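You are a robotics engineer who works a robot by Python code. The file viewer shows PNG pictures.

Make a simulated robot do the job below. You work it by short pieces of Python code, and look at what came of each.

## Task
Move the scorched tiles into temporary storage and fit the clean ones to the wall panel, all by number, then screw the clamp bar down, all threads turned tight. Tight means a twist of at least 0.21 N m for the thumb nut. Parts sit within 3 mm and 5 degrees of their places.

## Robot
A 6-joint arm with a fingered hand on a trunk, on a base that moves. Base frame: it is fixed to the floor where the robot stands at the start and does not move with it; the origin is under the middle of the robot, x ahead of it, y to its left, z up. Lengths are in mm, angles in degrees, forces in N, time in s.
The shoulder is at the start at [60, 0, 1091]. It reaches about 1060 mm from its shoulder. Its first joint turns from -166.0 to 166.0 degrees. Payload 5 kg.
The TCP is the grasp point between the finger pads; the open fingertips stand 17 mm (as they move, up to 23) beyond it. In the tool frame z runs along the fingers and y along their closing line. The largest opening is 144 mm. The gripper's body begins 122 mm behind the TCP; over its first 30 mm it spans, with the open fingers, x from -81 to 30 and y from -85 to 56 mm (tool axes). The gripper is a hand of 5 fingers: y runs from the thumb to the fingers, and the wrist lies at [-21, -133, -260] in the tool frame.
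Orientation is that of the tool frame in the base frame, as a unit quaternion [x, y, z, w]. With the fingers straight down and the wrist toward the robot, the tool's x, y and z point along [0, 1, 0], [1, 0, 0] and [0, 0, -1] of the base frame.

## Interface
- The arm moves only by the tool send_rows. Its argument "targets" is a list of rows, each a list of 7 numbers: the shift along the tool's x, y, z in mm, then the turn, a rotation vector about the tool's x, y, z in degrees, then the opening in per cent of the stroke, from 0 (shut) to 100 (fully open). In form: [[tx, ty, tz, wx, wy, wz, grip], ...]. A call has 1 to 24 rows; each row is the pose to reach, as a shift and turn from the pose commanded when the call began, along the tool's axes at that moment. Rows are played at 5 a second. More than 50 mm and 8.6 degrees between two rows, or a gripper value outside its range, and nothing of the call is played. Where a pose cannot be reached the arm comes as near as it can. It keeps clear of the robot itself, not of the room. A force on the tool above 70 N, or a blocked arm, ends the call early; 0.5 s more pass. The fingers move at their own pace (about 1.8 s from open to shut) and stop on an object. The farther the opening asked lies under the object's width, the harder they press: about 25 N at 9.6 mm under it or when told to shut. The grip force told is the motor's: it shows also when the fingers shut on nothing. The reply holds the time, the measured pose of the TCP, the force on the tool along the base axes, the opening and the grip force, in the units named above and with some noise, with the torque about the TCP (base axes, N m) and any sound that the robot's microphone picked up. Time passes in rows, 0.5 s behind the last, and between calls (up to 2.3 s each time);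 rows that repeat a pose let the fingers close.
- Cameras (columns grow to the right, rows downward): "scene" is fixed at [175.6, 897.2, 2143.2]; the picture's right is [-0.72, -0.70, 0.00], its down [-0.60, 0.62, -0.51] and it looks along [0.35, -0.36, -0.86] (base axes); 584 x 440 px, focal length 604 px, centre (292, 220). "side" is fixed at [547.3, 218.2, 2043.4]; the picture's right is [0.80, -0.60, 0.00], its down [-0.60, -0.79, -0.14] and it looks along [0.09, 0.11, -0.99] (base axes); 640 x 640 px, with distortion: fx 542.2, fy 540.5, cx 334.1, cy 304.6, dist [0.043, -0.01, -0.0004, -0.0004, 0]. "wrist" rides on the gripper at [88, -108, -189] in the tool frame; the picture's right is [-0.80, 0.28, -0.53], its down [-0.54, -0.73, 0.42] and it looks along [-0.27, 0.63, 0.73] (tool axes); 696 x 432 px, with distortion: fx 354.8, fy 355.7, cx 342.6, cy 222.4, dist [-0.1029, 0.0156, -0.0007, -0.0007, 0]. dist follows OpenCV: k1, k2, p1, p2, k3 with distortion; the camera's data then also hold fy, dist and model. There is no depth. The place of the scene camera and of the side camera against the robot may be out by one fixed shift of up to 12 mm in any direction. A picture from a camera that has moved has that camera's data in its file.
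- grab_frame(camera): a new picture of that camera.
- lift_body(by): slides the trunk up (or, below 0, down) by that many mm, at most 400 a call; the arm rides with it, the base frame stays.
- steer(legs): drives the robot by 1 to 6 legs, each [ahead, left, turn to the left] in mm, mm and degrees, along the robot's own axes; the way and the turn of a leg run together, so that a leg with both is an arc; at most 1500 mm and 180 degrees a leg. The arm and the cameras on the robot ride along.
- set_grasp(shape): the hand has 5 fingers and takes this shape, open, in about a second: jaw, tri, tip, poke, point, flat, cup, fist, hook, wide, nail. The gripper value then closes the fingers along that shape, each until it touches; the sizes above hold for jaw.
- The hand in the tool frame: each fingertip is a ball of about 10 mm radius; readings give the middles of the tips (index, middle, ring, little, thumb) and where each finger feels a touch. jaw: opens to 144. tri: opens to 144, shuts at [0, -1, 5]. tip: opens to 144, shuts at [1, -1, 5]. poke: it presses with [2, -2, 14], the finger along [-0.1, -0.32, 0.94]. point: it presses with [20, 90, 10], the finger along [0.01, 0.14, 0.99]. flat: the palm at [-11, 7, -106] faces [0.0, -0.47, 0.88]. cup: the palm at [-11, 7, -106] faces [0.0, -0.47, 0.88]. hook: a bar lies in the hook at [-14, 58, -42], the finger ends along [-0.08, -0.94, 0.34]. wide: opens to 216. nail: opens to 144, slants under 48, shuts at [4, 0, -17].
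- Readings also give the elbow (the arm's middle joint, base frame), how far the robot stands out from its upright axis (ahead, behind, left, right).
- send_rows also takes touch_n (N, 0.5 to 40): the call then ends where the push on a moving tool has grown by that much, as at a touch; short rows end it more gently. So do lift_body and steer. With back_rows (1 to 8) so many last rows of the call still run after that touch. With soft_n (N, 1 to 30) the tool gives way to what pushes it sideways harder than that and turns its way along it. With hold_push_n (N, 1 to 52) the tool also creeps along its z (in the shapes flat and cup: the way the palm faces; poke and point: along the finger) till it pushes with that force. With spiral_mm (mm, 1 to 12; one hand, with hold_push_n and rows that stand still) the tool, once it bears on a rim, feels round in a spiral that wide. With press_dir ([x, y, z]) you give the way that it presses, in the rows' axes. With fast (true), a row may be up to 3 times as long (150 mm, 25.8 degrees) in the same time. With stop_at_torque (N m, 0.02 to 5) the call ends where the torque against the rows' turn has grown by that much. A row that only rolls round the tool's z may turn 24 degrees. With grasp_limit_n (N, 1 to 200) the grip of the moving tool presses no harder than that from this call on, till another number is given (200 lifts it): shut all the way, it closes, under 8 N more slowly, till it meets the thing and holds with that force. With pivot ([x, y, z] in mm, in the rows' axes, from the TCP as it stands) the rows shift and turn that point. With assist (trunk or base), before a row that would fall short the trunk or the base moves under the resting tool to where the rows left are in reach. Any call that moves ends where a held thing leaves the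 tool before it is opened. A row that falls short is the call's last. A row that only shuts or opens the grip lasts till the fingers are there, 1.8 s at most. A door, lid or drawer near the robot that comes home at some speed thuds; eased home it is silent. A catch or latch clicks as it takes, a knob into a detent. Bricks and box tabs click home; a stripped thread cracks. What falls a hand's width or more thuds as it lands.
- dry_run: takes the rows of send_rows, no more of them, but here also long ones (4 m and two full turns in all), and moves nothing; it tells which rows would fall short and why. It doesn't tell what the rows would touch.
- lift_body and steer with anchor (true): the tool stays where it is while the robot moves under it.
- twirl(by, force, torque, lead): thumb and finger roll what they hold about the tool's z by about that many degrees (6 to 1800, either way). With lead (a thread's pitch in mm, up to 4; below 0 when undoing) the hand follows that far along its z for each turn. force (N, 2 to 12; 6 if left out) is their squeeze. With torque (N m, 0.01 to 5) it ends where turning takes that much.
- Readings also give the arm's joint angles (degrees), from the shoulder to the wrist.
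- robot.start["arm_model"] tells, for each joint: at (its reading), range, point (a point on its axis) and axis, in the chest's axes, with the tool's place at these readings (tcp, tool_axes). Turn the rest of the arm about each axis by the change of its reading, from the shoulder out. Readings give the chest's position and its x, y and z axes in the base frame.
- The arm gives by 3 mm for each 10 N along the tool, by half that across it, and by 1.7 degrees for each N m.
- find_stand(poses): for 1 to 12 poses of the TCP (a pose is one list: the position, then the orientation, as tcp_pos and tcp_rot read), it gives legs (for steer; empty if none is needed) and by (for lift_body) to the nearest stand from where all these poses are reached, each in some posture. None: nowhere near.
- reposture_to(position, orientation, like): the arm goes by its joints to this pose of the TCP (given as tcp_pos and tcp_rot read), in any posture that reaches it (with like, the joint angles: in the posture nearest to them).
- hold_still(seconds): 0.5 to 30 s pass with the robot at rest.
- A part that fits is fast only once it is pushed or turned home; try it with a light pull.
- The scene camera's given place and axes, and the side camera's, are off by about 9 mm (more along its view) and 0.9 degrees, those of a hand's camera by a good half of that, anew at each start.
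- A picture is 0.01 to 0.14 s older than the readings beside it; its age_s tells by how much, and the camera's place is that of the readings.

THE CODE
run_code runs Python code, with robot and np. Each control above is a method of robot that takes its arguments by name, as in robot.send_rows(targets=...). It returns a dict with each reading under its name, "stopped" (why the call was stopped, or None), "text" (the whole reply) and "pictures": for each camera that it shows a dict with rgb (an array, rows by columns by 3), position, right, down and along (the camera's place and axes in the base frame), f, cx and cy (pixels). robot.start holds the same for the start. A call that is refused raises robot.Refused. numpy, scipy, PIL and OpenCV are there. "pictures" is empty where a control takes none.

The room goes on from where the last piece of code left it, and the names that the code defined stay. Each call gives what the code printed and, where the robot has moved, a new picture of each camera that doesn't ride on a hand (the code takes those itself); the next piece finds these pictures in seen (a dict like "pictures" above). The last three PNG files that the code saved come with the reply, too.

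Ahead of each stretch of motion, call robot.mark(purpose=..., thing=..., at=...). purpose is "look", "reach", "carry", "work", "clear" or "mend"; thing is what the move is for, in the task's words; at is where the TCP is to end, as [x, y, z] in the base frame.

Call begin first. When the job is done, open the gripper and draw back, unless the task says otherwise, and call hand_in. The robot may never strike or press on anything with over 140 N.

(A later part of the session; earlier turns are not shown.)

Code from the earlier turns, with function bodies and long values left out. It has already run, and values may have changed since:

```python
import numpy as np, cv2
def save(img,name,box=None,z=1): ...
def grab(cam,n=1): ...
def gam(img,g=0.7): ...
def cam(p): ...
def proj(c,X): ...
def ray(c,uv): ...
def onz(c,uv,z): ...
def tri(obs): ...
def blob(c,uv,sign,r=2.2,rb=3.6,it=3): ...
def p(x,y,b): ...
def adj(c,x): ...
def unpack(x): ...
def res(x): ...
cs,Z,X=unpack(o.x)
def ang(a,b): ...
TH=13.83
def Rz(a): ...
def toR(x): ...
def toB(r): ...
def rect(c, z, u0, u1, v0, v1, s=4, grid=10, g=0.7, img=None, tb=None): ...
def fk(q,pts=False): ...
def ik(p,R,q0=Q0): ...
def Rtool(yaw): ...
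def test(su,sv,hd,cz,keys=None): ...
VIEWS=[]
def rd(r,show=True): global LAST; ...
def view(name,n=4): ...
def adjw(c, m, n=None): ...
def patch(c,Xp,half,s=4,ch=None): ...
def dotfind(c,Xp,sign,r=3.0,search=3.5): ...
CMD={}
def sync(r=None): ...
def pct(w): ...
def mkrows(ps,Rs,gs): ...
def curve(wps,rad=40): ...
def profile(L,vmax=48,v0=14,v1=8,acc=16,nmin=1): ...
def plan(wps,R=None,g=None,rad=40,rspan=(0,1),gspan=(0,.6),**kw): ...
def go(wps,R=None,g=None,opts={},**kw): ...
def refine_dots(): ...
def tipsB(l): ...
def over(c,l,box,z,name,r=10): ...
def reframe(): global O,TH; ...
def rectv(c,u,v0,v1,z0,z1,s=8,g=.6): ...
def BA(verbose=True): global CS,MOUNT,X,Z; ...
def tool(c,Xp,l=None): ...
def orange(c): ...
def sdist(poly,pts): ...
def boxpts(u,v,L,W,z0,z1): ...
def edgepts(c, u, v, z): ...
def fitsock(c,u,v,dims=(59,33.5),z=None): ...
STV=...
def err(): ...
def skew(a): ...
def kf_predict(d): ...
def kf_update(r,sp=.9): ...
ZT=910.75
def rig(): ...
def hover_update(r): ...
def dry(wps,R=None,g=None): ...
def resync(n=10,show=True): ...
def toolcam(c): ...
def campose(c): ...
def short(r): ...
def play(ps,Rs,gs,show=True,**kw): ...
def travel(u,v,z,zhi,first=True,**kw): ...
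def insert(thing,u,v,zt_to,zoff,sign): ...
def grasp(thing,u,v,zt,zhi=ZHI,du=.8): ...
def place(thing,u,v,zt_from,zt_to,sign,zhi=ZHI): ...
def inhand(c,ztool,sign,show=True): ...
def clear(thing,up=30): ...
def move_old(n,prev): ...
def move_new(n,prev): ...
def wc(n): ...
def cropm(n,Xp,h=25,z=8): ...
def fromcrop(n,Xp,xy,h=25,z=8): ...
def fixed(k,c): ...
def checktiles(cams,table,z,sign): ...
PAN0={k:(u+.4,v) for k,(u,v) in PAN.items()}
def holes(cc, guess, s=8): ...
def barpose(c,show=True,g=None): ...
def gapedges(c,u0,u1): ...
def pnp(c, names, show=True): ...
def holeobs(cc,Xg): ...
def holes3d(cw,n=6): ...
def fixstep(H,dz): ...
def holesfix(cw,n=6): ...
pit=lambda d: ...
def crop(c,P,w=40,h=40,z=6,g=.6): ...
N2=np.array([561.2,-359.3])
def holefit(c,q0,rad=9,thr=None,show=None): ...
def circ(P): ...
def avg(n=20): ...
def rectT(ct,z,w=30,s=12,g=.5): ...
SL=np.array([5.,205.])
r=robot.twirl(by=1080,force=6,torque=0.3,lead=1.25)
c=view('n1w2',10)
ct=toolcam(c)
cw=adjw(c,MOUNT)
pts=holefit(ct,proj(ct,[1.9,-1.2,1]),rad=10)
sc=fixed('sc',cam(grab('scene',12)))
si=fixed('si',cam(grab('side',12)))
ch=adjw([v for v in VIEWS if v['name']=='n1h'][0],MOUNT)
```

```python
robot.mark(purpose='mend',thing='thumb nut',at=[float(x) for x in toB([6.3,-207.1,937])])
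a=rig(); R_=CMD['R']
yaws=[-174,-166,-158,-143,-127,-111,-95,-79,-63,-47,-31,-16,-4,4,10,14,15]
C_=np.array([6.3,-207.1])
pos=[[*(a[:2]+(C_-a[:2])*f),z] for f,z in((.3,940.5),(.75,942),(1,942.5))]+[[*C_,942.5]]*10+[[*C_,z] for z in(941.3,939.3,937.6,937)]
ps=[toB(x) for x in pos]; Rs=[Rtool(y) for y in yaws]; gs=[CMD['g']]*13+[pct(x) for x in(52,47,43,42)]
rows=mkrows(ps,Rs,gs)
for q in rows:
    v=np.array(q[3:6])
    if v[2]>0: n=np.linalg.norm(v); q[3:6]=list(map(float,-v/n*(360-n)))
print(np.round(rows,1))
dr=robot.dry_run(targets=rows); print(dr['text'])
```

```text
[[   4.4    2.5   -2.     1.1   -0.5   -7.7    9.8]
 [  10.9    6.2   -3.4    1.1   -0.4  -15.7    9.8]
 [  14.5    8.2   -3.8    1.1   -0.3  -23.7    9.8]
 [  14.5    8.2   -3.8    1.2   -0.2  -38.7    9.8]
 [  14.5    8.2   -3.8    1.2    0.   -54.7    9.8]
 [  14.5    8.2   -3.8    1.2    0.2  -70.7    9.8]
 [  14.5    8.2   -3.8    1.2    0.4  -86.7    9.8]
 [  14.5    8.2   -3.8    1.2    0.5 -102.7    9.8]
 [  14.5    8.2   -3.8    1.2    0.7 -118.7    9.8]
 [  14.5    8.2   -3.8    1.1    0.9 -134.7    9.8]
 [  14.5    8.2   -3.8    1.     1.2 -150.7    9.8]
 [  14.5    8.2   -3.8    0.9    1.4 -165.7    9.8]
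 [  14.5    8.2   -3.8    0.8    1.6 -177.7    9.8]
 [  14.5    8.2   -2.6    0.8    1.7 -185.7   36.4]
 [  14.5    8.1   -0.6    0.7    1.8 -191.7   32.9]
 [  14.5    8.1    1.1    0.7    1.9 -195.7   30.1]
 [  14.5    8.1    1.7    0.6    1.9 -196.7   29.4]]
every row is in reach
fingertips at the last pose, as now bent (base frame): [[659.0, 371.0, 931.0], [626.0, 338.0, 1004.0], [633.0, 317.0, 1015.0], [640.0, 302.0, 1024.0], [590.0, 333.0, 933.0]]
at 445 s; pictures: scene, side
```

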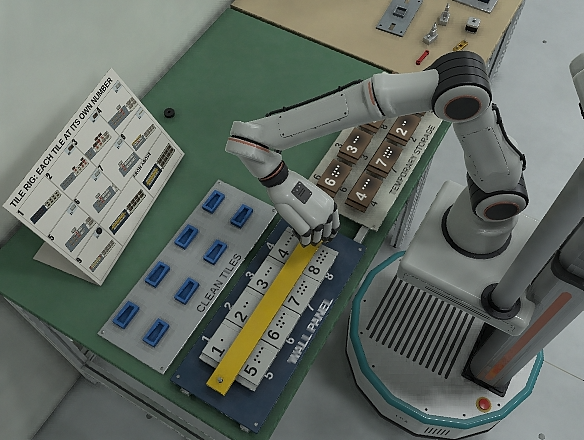

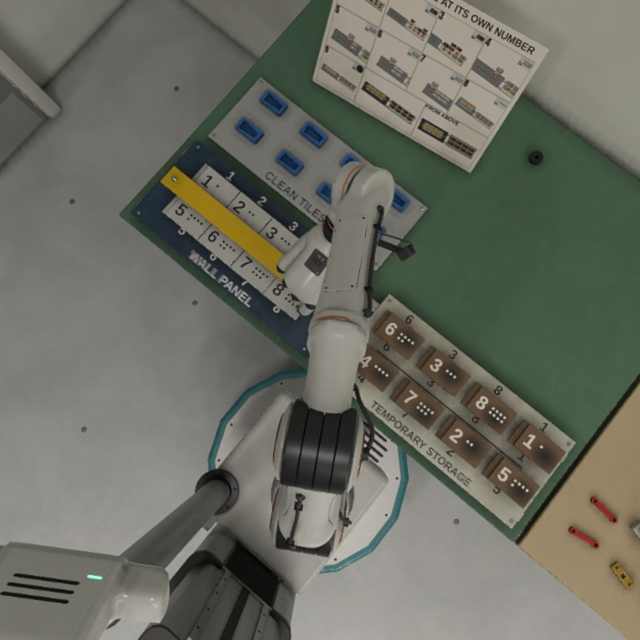

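```python
CMD['g']=pct(56.6); gs=[CMD['g']]*13+[pct(x) for x in(52,47,43,42)]
for q,g_ in zip(rows,gs): q[6]=float(g_)
try:
    r=robot.send_rows(targets=rows,grasp_limit_n=200); rd(r); CMD.update(p=ps[-1],R=Rs[-1],g=gs[-1])
    if short(r) or r['stopped']: print(r['text'])
    resync(14)
    print(r['fingertips'][0],r['fingertips'][4],r.get('touch'),r['joint angles'])
    c=view('n1r',10); ct=toolcam(c); cw=adjw(c,MOUNT)
    save(np.hstack([rectT(ct,2,30,12),rectT(ct,17,30,12)]),'/tmp/a.png')
except robot.Refused as e: print('refused',e)
```

```text
t 449.8 stop None rig [   4.82 -206.07  936.9 ] rot [ 0.25  0.05 15.14] F [-0.48 -1.12 -0.1 ] M [0.04 0.02 0.01] w 40.9 gf 0.1
   cmd [   6.54 -206.92  937.11] rot [ 0.01  0.05 15.  ] was off [0.24 0.18 0.11] meas-cmd [-1.71  0.85 -0.21] rms 0.42 55
[0.3, 31.8, 5.2] [-0.6, -32.1, 4.9] None [-41.7, -23.4, 0.0, 145.0, -42.2, 33.2, 43.9]
at 450 s; pictures: scene, side, a.png
```

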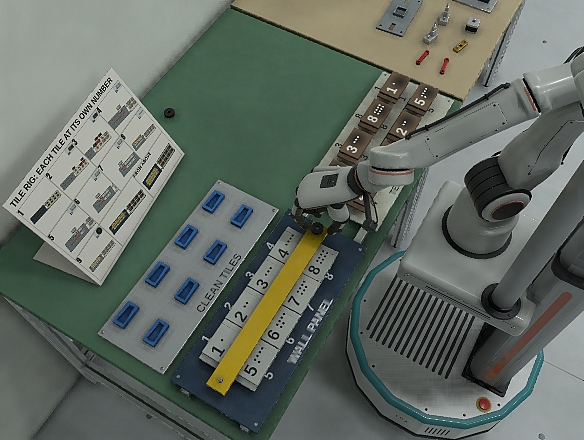

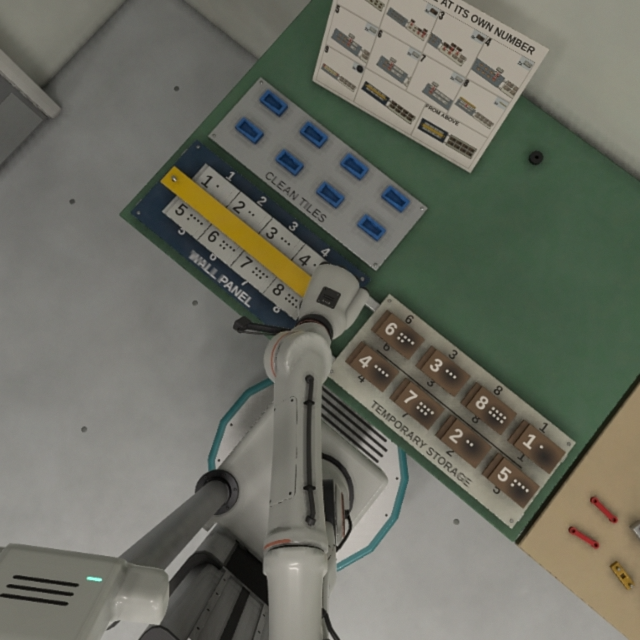

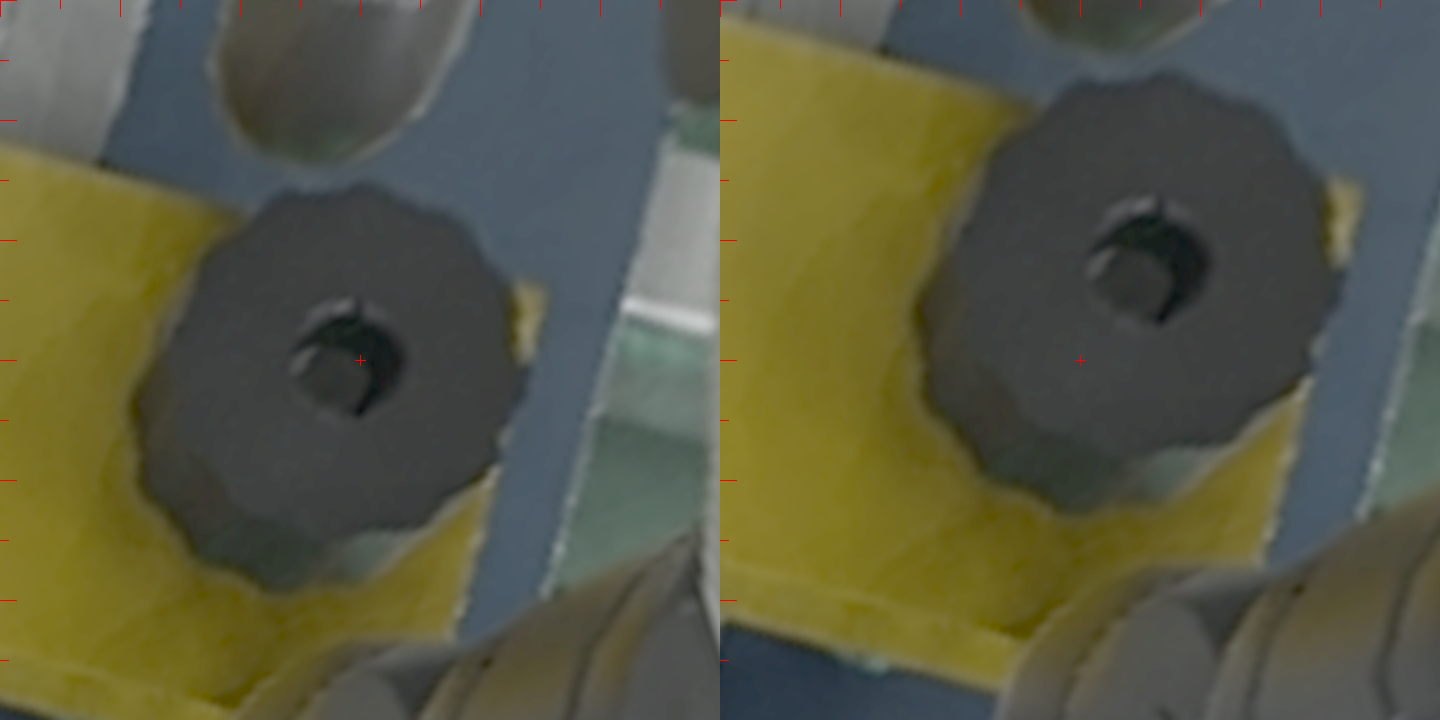

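```python
robot.mark(purpose='work',thing='thumb nut',at=[float(x) for x in CMD['p']])
p0=CMD['p'].copy(); R1=CMD['R'].copy()
r=play([p0],[R1],[pct(10)])
print(r['fingertips'][0],r['fingertips'][4],r['touch'])
cg=view('n1gg',6)
ok=r['grip_force']>18 and r['grip_width']>22
if ok:
    ys=15-np.arange(1,19)*2.5
    r=play([p0]*len(ys),[Rtool(y) for y in ys],[CMD['g']]*len(ys),stop_at_torque=0.27)
    print(r['text'])
c=view('n1tt',8)
save(np.hstack([rectT(toolcam(cg),2,30,12),rectT(toolcam(c),2,30,12)]),'/tmp/a.png')
```

```text
t 451.2 stop None rig [   6.43 -207.5   935.7 ] rot [ 0.09  0.07 14.98] F [ 2.62 -3.12 -0.3 ] M [-0.01 -0.07 -0.1 ] w 25.2 gf 24.8
      meas-cmd [-0.11 -0.58 -1.41]
[2.0, 22.7, 6.1] [0.3, -22.7, 3.0] [[3.5, 15.5, 6.5], None, None, None, [1.8, -13.6, 3.2]]
t 455.3 stop stopped in row 13: the torque grew by the amount asked; the commanded pose is now the measured one rig [   6.81 -207.18  937.5 ] rot [  0.14  -0.18 -14.43] F [-1.79 -1.82  0.6 ] M [-0.04 -0.01  0.26] w 23.2 gf 25.1
   cmd [   6.83 -206.84  936.99] rot [  0.39  -0.24 -14.73] was off [ 0.29  0.08 -0.12] meas-cmd [-0.01 -0.34  0.51] rms 0.43 65
clock: 455.3
tcp_pos: [625.1, 352.1, 937.5]
tcp_rot: [0.71, 0.704, 0.002, 0.0]
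contact_force: [-1.3, -2.2, 0.6]
torque: [-0.04, -0.02, 0.26]
grip_width: 23.2
grip_force: 25.1
shape: tip
fingertips: [[0.7, 20.3, 5.9], [-11.9, -2.9, -83.6], [-34.7, -5.8, -93.1], [-51.0, -6.8, -100.0], [0.4, -23.2, 4.4]]
touch: [[-0.3, 14.6, 6.6], -, -, -, [0.7, -15.1, 3.4]]
joint angles: [-52.6, -15.4, 0.0, 138.7, -61.7, 58.9, 79.8]
elbow: [345.5, -6.5, 1390.0]
joints allow a turn about the tool's z of: [170.0, -30.0]
trunk travel left (down, up): [-448.0, 142.0]
robot x, y, heading: [312.2, 31.0, 13.9]
stands out: [443.0, 319.0, 368.0, 319.0]
chest position: [310.9, 33.9, 1038.1]
chest axes: [[0.9704, 0.2417, 0.0], [-0.2417, 0.9704, -0.0008], [-0.0002, 0.0008, 1.0]]
stopped in row 13: the torque grew by the amount asked; the commanded pose is now the measured one
at 455 s; pictures: scene, side, a.png
```

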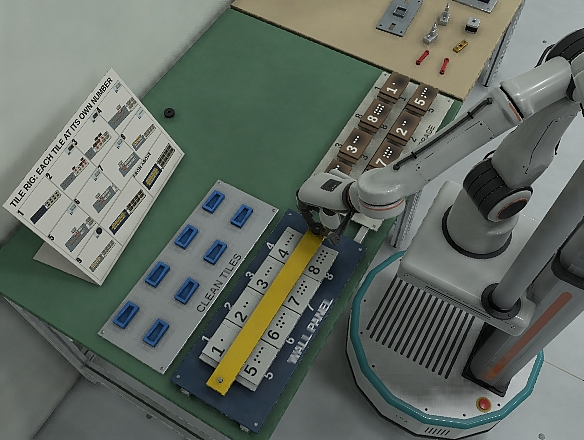

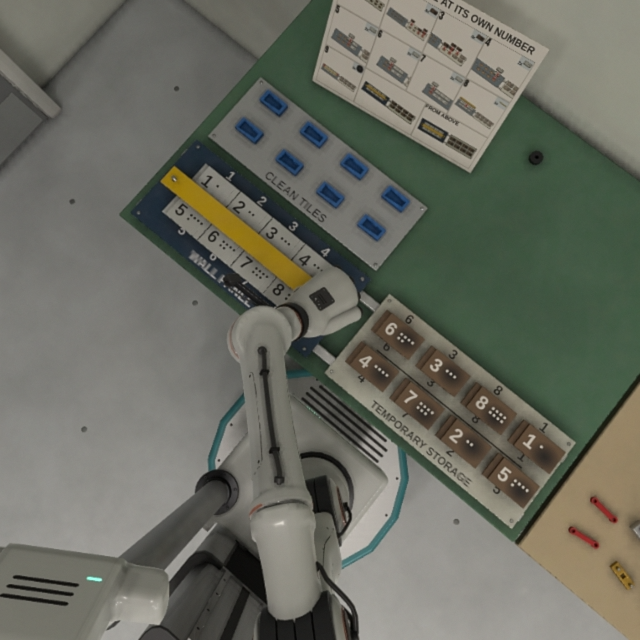

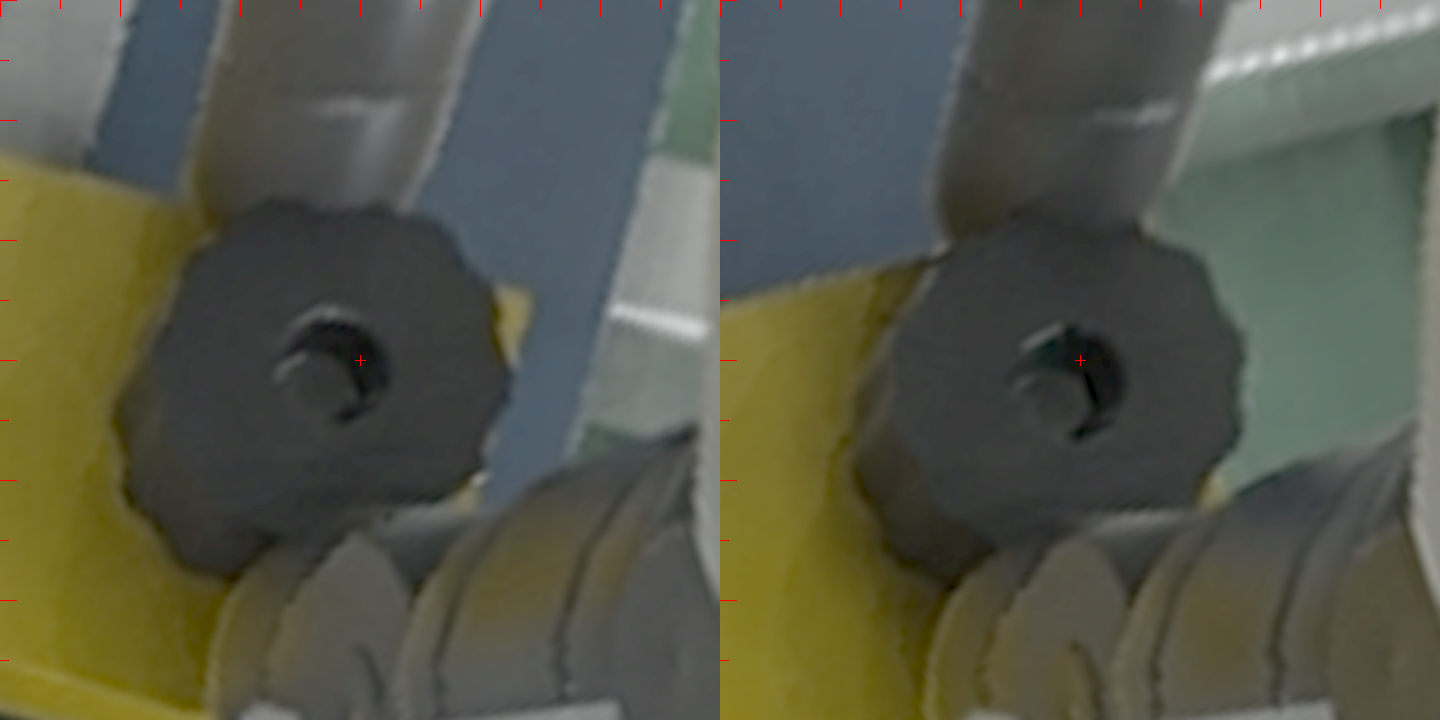

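```python
p0=CMD['p']+Rz(TH)@np.array([-.4,-.4,0]); y0=-14.7
ys=y0-np.arange(1,9)*1.25
r=play([p0]*len(ys),[Rtool(y) for y in ys],[CMD['g']]*len(ys),stop_at_torque=0.07)
print(r['text'])
cg=c; c=view('n1t2',8)
save(np.hstack([rectT(toolcam(cg),2,30,12),rectT(toolcam(c),2,30,12)]),'/tmp/a.png')
```

```text
t 457.9 stop None rig [   6.5  -207.21  937.6 ] rot [ -0.27  -0.21 -24.08] F [ 2.23 -1.38  0.5 ] M [-0.04 -0.06  0.3 ] w 23.0 gf 25.1
      meas-cmd [0.07 0.04 0.61]
clock: 457.9
tcp_pos: [624.8, 352.0, 937.6]
tcp_rot: [0.767, 0.642, 0.0, 0.003]
contact_force: [2.5, -0.8, 0.5]
torque: [-0.02, -0.07, 0.3]
grip_width: 23.0
grip_force: 25.1
shape: tip
fingertips: [[0.7, 20.3, 5.9], [-11.9, -2.9, -83.6], [-34.7, -5.8, -93.1], [-51.0, -6.8, -100.0], [0.4, -23.2, 4.4]]
touch: [[0.2, 14.9, 5.7], -, -, -, [1.4, -14.8, 4.3]]
joint angles: [-54.7, -11.6, 0.0, 135.5, -63.3, 67.3, 85.9]
elbow: [355.7, 14.7, 1394.0]
joints allow a turn about the tool's z of: [160.0, -40.0]
trunk travel left (down, up): [-448.0, 142.0]
robot x, y, heading: [312.2, 31.0, 13.9]
stands out: [442.0, 319.0, 385.0, 319.0]
chest position: [311.2, 34.1, 1038.2]
chest axes: [[0.9704, 0.2417, -0.0003], [-0.2417, 0.9704, -0.0009], [0.0, 0.001, 1.0]]
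at 458 s; pictures: scene, side, a.png
```

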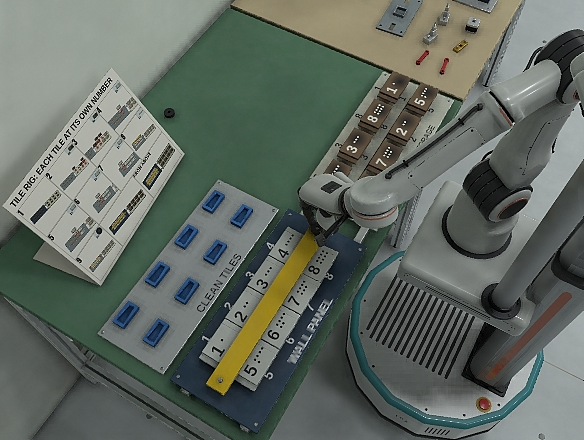

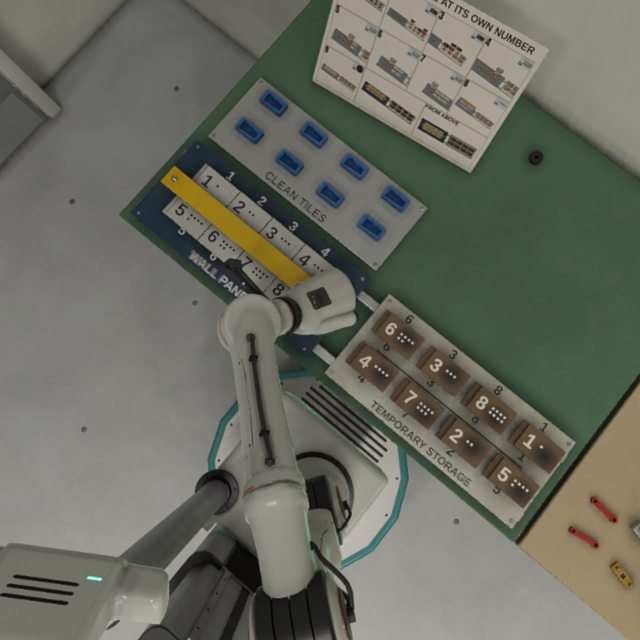

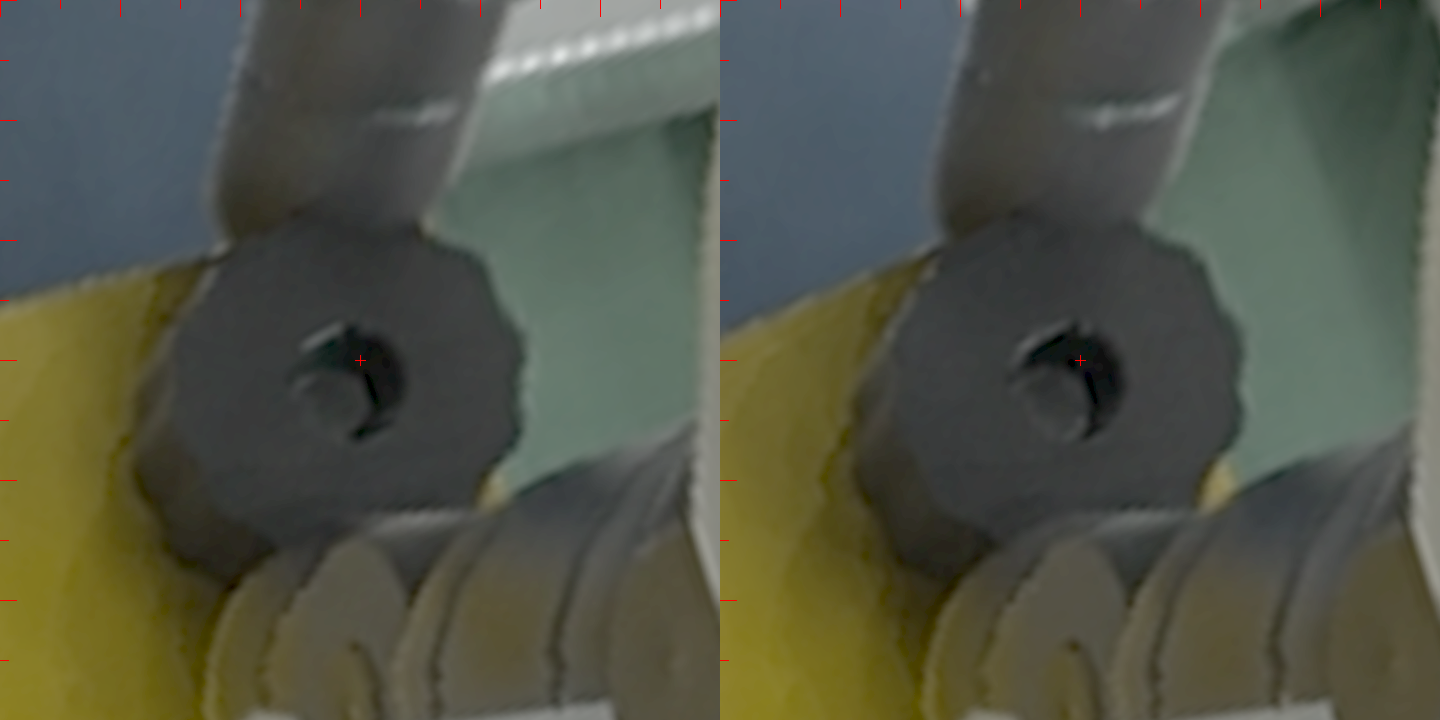

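```python
a=rig(); Rn=CMD['R'].copy(); R2=Rtool(5)
H2=[N2[0]+1.3,N2[1]-1,892]
w=[toB([a[0]+12,a[1]-4,972]),toB([400,-350,960]),toB([548,-360,912]),toB(H2)]
g0=CMD['g']; CMD['g']=pct(44)
ps,Rs,gs=plan(w,R2,pct(44),rad=[(22,80),(100,80),(40,18)],rspan=(.06,.7),v0=12,v1=6,acc=15,vmax=49)
CMD['g']=g0
print(len(ps)); print(np.round([toR(x) for x in ps]))
rows=mkrows([CMD['p']]+list(ps),[Rn]+Rs,[pct(44)]+gs)
dr=robot.dry_run(targets=rows); print(dr['text'])
print(dry([toB([*H2[:2],867])],R2)['text'])
```

```text
16
[[  10. -209.  948.]
 [  29. -215.  964.]
 [  67. -229.  970.]
 [ 113. -246.  969.]
 [ 158. -262.  968.]
 [ 204. -279.  966.]
 [ 249. -295.  965.]
 [ 295. -312.  963.]
 [ 340. -328.  961.]
 [ 387. -341.  956.]
 [ 433. -350.  947.]
 [ 480. -355.  934.]
 [ 519. -358.  921.]
 [ 546. -360.  909.]
 [ 559. -360.  897.]
 [ 562. -360.  892.]]
every row is in reach
fingertips at the last pose, as now bent (base frame): [[1221.0, 345.0, 885.0], [1202.0, 325.0, 975.0], [1207.0, 303.0, 984.0], [1211.0, 286.0, 991.0], [1179.0, 330.0, 887.0]]
every row is in reach
fingertips at the last pose, as now bent (base frame): [[1221.0, 345.0, 860.0], [1202.0, 325.0, 950.0], [1207.0, 303.0, 959.0], [1211.0, 286.0, 966.0], [1179.0, 330.0, 862.0]]
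at 458 s; pictures: scene, side
```

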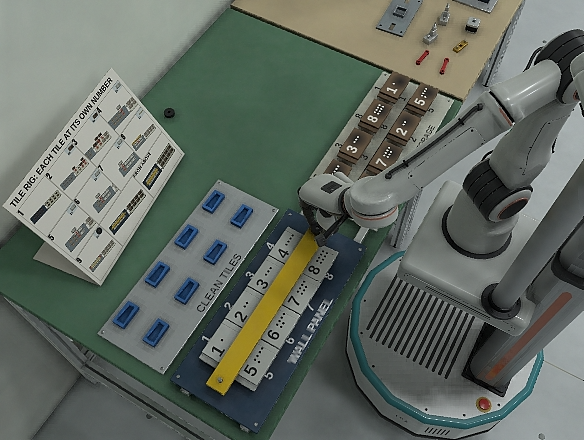

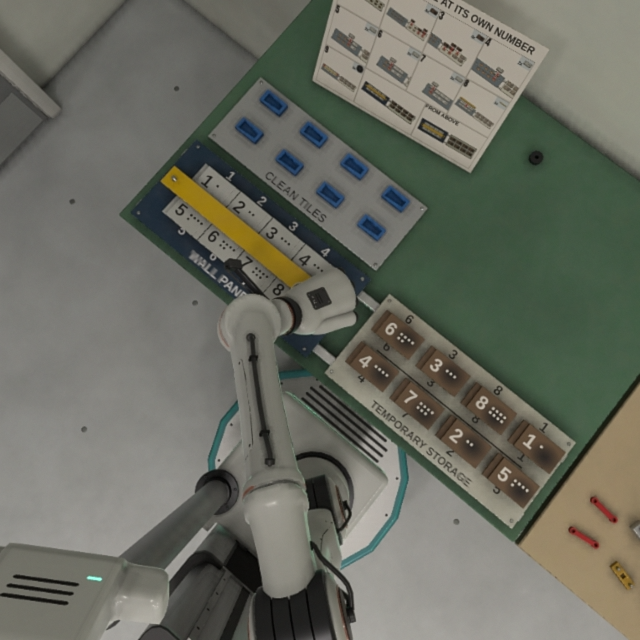

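```python
robot.mark(purpose='clear',thing='thumb nut',at=[float(x) for x in toB(a+[2,-1,957])])
r=play([CMD['p'],toB(a+[0,0,8]),toB(a+[2,-1,20])],[Rn]*3,[pct(44)]*3)
assert not r['stopped'] and r['grip_width']>38
robot.mark(purpose='reach',thing='thumb nut',at=[float(x) for x in toB([*H2[:2],867])])
w=[toB([a[0]+30,a[1]-11,970]),toB([400,-350,960]),toB([548,-360,912]),toB(H2)]
r=go(w,R2,pct(44),rad=[(22,80),(100,80),(40,18)],rspan=(0,.7),v0=16,v1=6,acc=15,vmax=49)
print(r['fingertips'][0],r['fingertips'][4],r['joint angles'])
c=view('n2',10); ct=toolcam(c); cw=adjw(c,MOUNT)
pts=holefit(ct,proj(ct,[0,0,26]),rad=11)
for z in(25,26,27,28): print(z,circ(onz(ct,pts,z)))
print(circ(np.array([toR(x) for x in onz(cw,pts,866)])))
save(rectT(ct,26.5),'/tmp/a.png'); save(gam(c['img'],.7),'/tmp/b.png',z=1.5)
```

```text
t 459.8 stop None rig [   8.98 -208.85  956.7 ] rot [ -0.18  -0.14 -24.65] F [ 0.07  0.29 -1.3 ] M [ 0.    0.   -0.03] w 47.3 gf 0.1
      meas-cmd [ 0.55 -0.61 -0.29]
t 463.7 stop None rig [ 564.11 -360.45  891.1 ] rot [0.25 0.05 5.12] F [-0.41 -0.83 -0.1 ] M [-0.03 -0.05  0.03] w 47.3 gf 0.0
      meas-cmd [ 1.61 -0.15 -0.9 ]
[0.5, 33.2, 4.8] [0.2, -34.1, 4.0] [-3.5, 64.0, 0.0, 32.1, -13.1, 54.6, -16.6]
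25 (array([ 0.58, -2.92]), np.float64(8.684496617362703))
26 (array([ 0.17, -2.45]), np.float64(8.725429846732794))
27 (array([-0.23, -1.98]), np.float64(8.766363076102886))
28 (array([-0.63, -1.52]), np.float64(8.807296305472976))
(array([ 561.46, -360.33]), np.float64(8.668142850910783))
at 464 s; pictures: scene, side, a.png, b.png
```

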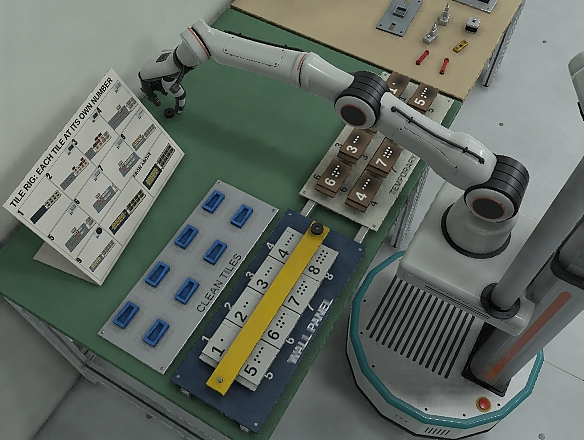

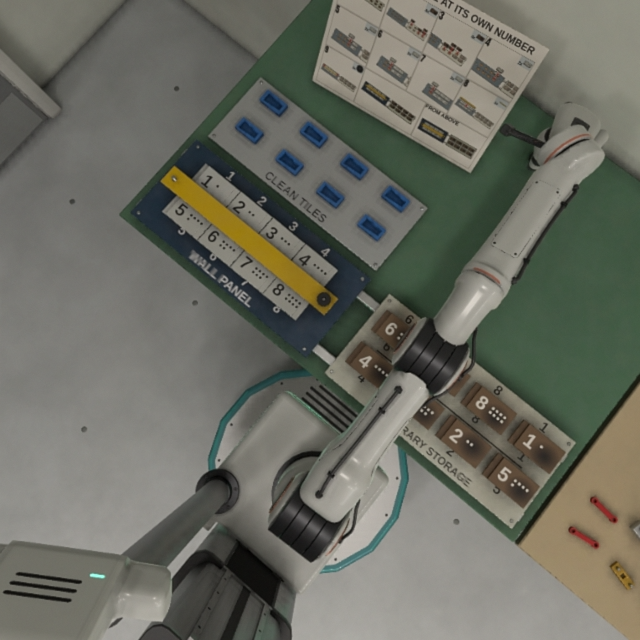

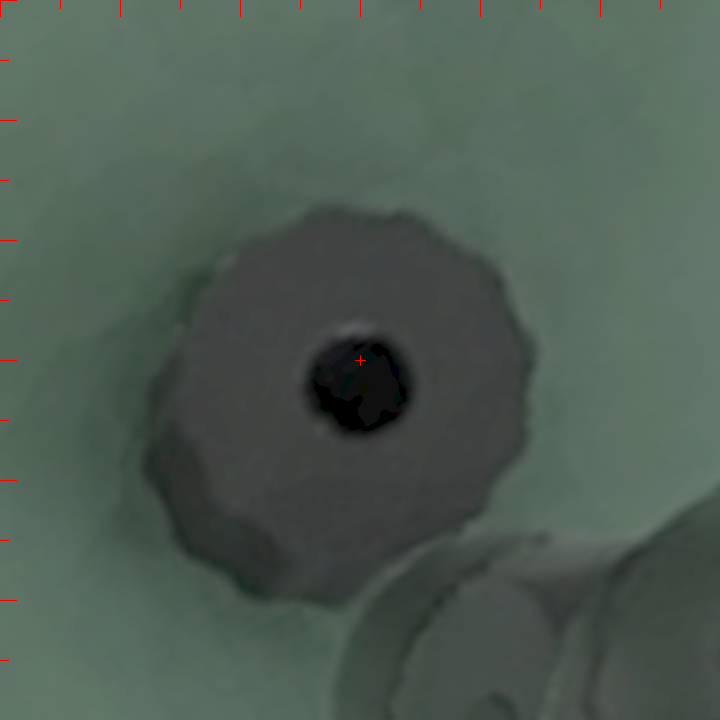

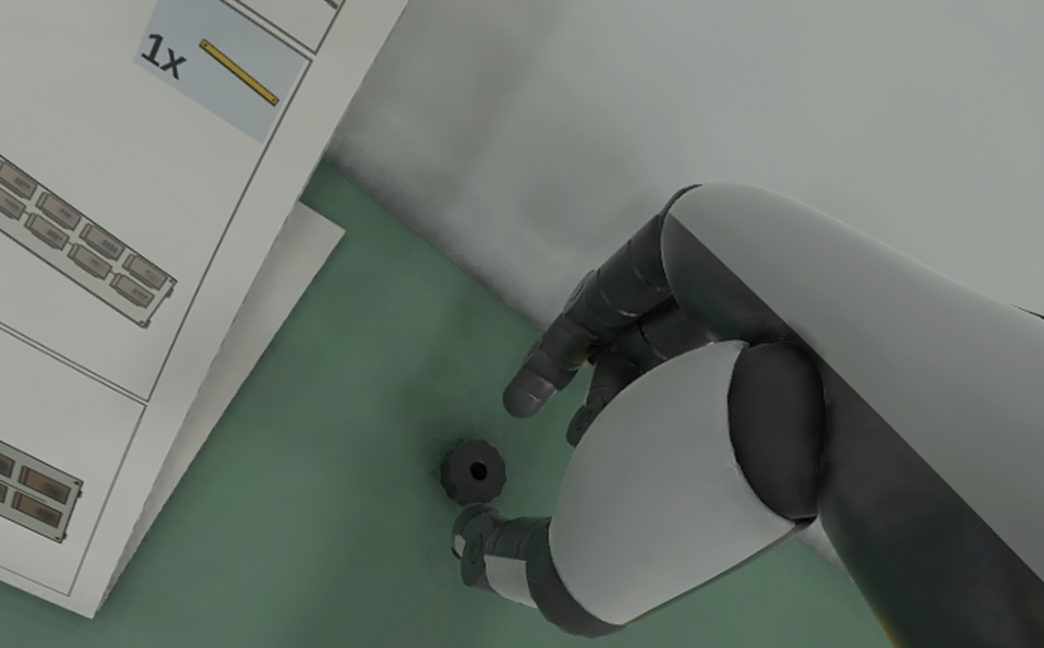

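```python
a=rig()
tg=CMD['p']+R2@np.array([-.3,-1.3,0]); tg[2]=867.2
r=go([tg],R2,pct(40),v0=8,v1=2.5,acc=6,vmax=12,opts=dict(touch_n=4))
print(r['fingertips'][0],r['fingertips'][4],r.get('touch'))
assert abs(rig()[2]-867.2)<2.5
p0=CMD['p'].copy()
r=play([p0],[R2],[pct(14)],grasp_limit_n=12)
print(r['fingertips'][0],r['fingertips'][4],r.get('touch'))
cg=view('n2g',6)
t=r.get('touch') or [None]*5
if r['grip_force']>9 and 23<r['grip_width']<31 and t[0] and t[4]:
    robot.mark(purpose='carry',thing='thumb nut',at=[float(x) for x in toB([*SL,942])])
    a=rig()
    r=go([toB(a+[0,0,10]),toB(a+[-8,2,30])],R2,rad=5,v0=4,v1=8,acc=4,vmax=14)
    print(r['fingertips'][0],r['fingertips'][4],r.get('touch'))
c=view('n2l',8); ct=toolcam(c)
for cc in(toolcam(cg),ct):
    pts=holefit(cc,proj(cc,[1.5,-1.2,1]),rad=11); print(circ(onz(cc,pts,1)))
save(np.hstack([rectT(toolcam(cg),1),rectT(ct,1)]),'/tmp/a.png')
```

```text
t 465.3 stop None rig [ 560.9  -359.24  867.2 ] rot [ 0.23 -0.11  4.87] F [0.24 0.15 2.6 ] M [-0.   -0.09 -0.02] w 41.6 gf 0.0
      meas-cmd [-0.33  1.47  0.  ]
[0.1, 31.2, 5.9] [-0.5, -31.3, 3.9] [[3.3, 32.7, 18.2], None, None, None, None]
t 466.6 stop None rig [ 560.98 -359.77  867.1 ] rot [ 0.23 -0.11  4.87] F [ 0.46 -0.22  3.2 ] M [-0.01 -0.08 -0.02] w 24.9 gf 11.8
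      meas-cmd [-0.26  0.94 -0.1 ]
[0.1, 20.5, 5.5] [0.5, -23.7, 3.9] [[0.6, 15.9, 7.6], None, None, None, [0.4, -14.4, 3.7]]
t 468.0 stop None rig [ 553.46 -358.94  896.1 ] rot [0.   0.   5.02] F [-1.43 -0.37  0.4 ] M [-0.02  0.03  0.  ] w 24.6 gf 12.2
      meas-cmd [ 0.22 -0.22 -1.1 ]
[0.1, 20.5, 5.5] [0.5, -23.7, 3.9] [[-0.6, 14.1, 6.5], None, None, None, [0.1, -15.0, 3.7]]
(array([ 0.28, -2.96]), np.float64(8.839568437356645))
(array([ 0.23, -2.74]), np.float64(8.785705749903483))
at 468 s; pictures: scene, side, a.png
```

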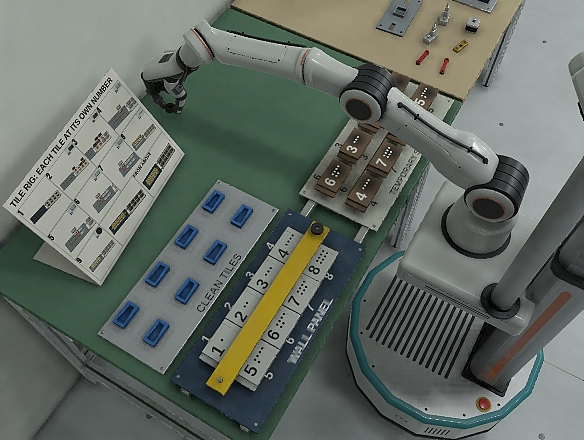

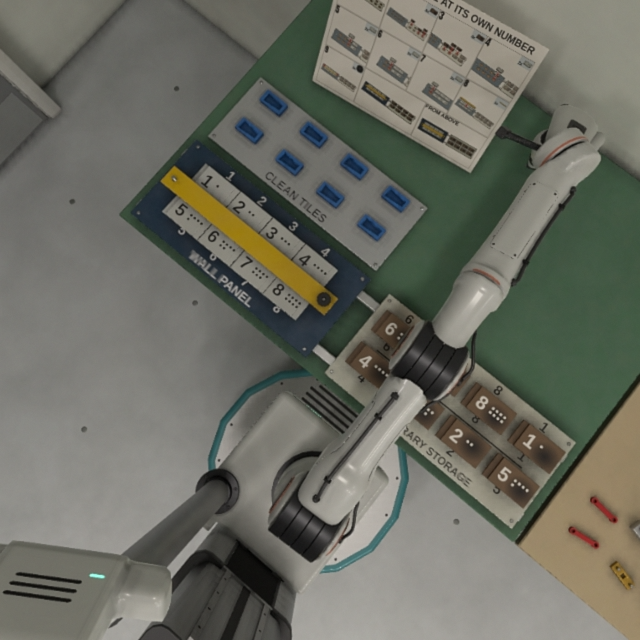

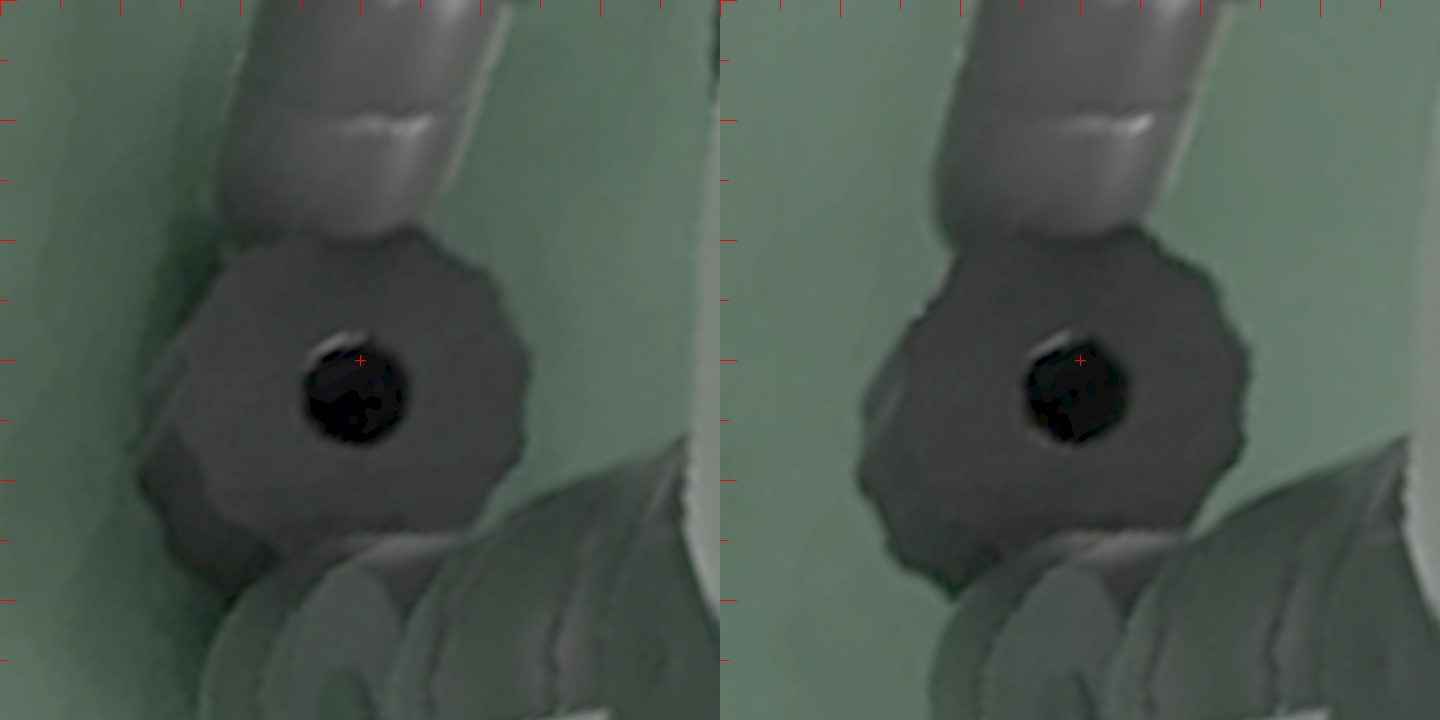

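```python
YL=20; RL=Rtool(YL)
hv=np.array([5.3,205,962])+Rz(YL)@np.array([6,-14,0])
print(hv)
d2=dry([toB([340,-335,965]),toB(hv),toB([6,205,937]),toB([6,205,937])],[R2,RL,RL,Rtool(-50)]); print(d2['text'])
w=[toB([470,-358,955]),toB([310,-320,975]),toB([hv[0]+18,hv[1]-30,972]),toB(hv)]
kw=dict(rad=[(50,60),(100,150),(70,30)],rspan=(.1,.85),v0=14,v1=5,acc=13,vmax=48)
ps,Rs,gs=plan(w,RL,**kw)
dr=robot.dry_run(targets=mkrows(ps,Rs,gs)[:24]); print(len(ps),dr['text']); print(np.round([toR(x) for x in ps]))
if 'every row is in reach' in dr and 'every row is in reach' in d2:
    r=go(w,RL,**kw)
    print(r['fingertips'][0],r['fingertips'][4],r.get('touch'),r['joint angles'],r.get("joints allow a turn about the tool's z of"))
    c=view('n2h',10); ct=toolcam(c); cw=adjw(c,MOUNT)
    pts=holefit(ct,proj(ct,[.2,-2.7,1]),rad=11)
    for z in(0,1,2): print(z,circ(onz(ct,pts,z)))
    save(np.hstack([rectT(ct,1,40,9),rectT(ct,31,40,9)]),'/tmp/a.png')
```

```text
[ 15.73 193.9  962.  ]
would fall short: row 4 (row 4: the arm is stretched; short by 1.0 mm and 6.0 degrees; the last pose is in reach with the trunk moved by 100.0 mm; with assist the robot looks for a place from which the rows are in reach)
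fingertips at the last pose, as now bent (base frame): [[542.0, 740.0, 931.0], [515.0, 744.0, 1020.0], [499.0, 727.0, 1030.0], [488.0, 715.0, 1037.0], [505.0, 766.0, 933.0]]
22 every row is in reach
fingertips at the last pose, as now bent (base frame): [[554.0, 755.0, 956.0], [541.0, 732.0, 1045.0], [552.0, 711.0, 1055.0], [559.0, 696.0, 1062.0], [517.0, 730.0, 958.0]]
[[ 542. -359.  905.]
 [ 521. -358.  920.]
 [ 488. -357.  940.]
 [ 446. -351.  956.]
 [ 402. -342.  964.]
 [ 358. -327.  969.]
 [ 321. -301.  972.]
 [ 289. -268.  973.]
 [ 261. -231.  974.]
 [ 237. -192.  974.]
 [ 214. -152.  974.]
 [ 191. -112.  974.]
 [ 169.  -72.  973.]
 [ 146.  -32.  973.]
 [ 123.    8.  973.]
 [ 100.   48.  973.]
 [  77.   88.  972.]
 [  55.  126.  972.]
 [  38.  156.  970.]
 [  25.  178.  967.]
 [  18.  190.  963.]
 [  16.  194.  962.]]
at 468 s; pictures: scene, side
```

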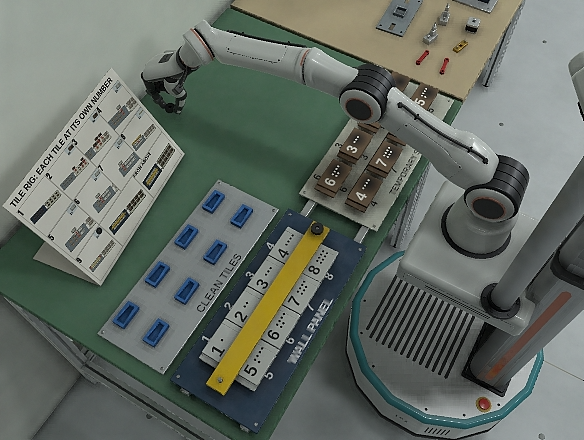

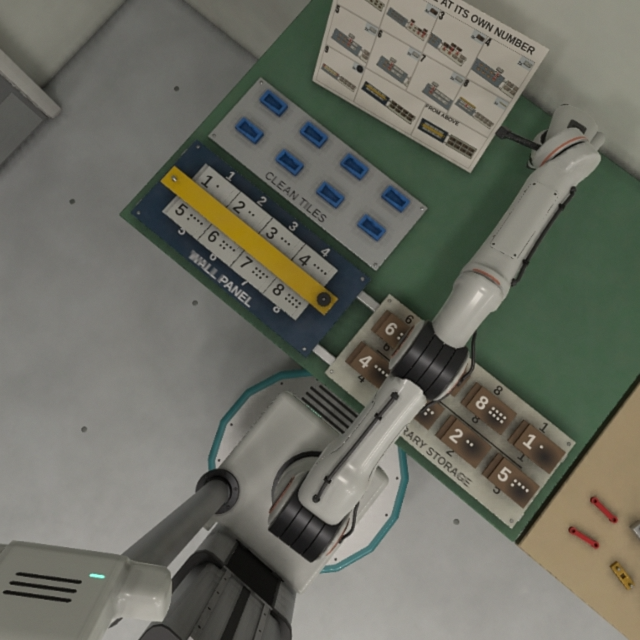

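```python
for YL in(25,30,40):
    RL=Rtool(YL); hv=np.array([5.3,205,962])+Rz(YL)@np.array([6,-14,0])
    ys=list(range(YL,-41,-5))
    d2=dry([toB([340,-335,965]),toB(hv)]+[toB([6,205,937])]*len(ys),[R2,RL]+[Rtool(y) for y in ys]); print(YL,d2['text'][:260])
```

```text
25 every row is in reach
fingertips at the last pose, as now bent (base frame): [[544.0, 743.0, 931.0], [517.0, 743.0, 1020.0], [504.0, 723.0, 1030.0], [495.0, 709.0, 1037.0], [503.0, 763.0, 933.0]]
30 every row is in reach
fingertips at the last pose, as now bent (base frame): [[544.0, 743.0, 931.0], [517.0, 743.0, 1020.0], [504.0, 723.0, 1030.0], [495.0, 709.0, 1037.0], [503.0, 763.0, 933.0]]
40 every row is in reach
fingertips at the last pose, as now bent (base frame): [[544.0, 743.0, 931.0], [517.0, 743.0, 1020.0], [504.0, 723.0, 1030.0], [495.0, 709.0, 1037.0], [503.0, 763.0, 933.0]]
at 468 s; pictures: scene, side
```

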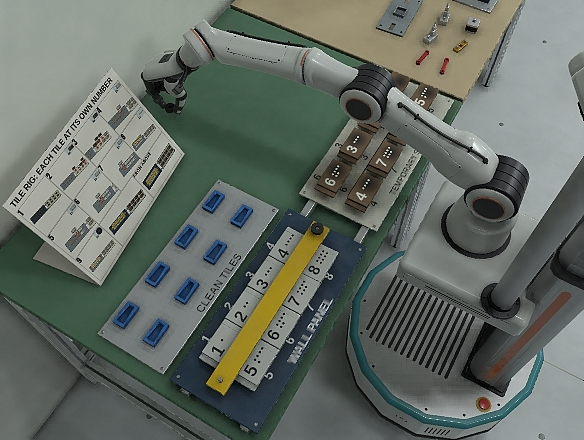

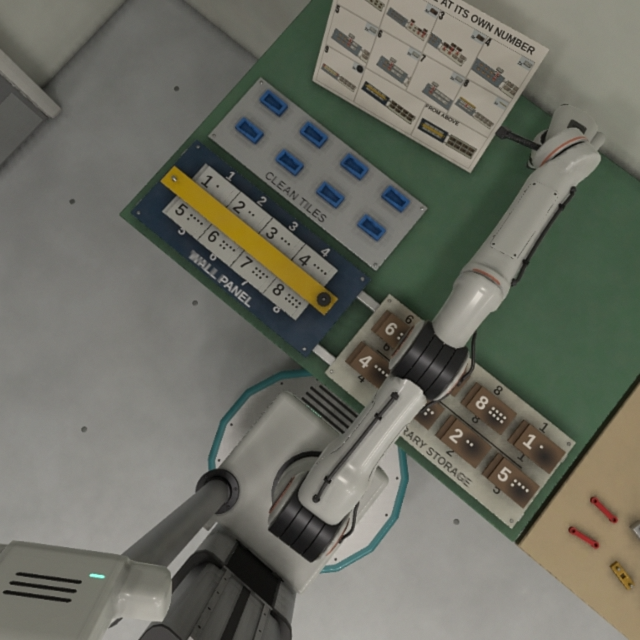

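```python
YL=35; RL=Rtool(YL); hv=np.array([5.3,205,962])+Rz(YL)@np.array([5,-14,0]); print(hv)
w=[toB([470,-358,955]),toB([310,-320,975]),toB([hv[0]+18,hv[1]-30,972]),toB(hv)]
ps,Rs,gs=plan(w,RL,**kw)
dr=robot.dry_run(targets=mkrows(ps,Rs,gs)[:24]); print(len(ps),dr['text'][:100])
if 'every row is in reach' in dr:
    r=go(w,RL,**kw)
    print(r['fingertips'][0],r['fingertips'][4],r.get('touch'),r['joint angles'],r.get("joints allow a turn about the tool's z of"))
    c=view('n2h',10); ct=toolcam(c); cw=adjw(c,MOUNT)
    pts=holefit(ct,proj(ct,[.2,-2.7,1]),rad=11)
    for z in(0,1,2): print(z,circ(onz(ct,pts,z)))
    save(np.hstack([rectT(ct,1,40,9),rectT(ct,31,40,9)]),'/tmp/a.png')
```

```text
[ 17.43 196.4  962.  ]
22 every row is in reach
fingertips at the last pose, as now bent (base frame): [[552.0, 762.0, 956.0],
t 473.5 stop None rig [ 15.98 195.06 960.4 ] rot [ 0.04  0.33 34.95] F [0.65 0.15 0.8 ] M [ 0.03 -0.01  0.  ] w 24.6 gf 12.1
      meas-cmd [-1.44 -1.34 -1.6 ]
[0.1, 20.5, 5.5] [-0.2, -23.4, 4.0] [[0.2, 13.8, 6.3], None, None, None, [0.3, -14.3, 4.1]] [-66.5, 26.6, 0.0, 84.9, -41.4, 46.2, 37.8] [70.0, -110.0]
0 (array([ 0.68, -3.37]), np.float64(8.26645460982128))
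1 (array([ 0.23, -2.84]), np.float64(8.31062186683985))
2 (array([-0.23, -2.31]), np.float64(8.354789123858426))
at 474 s; pictures: scene, side, a.png
```

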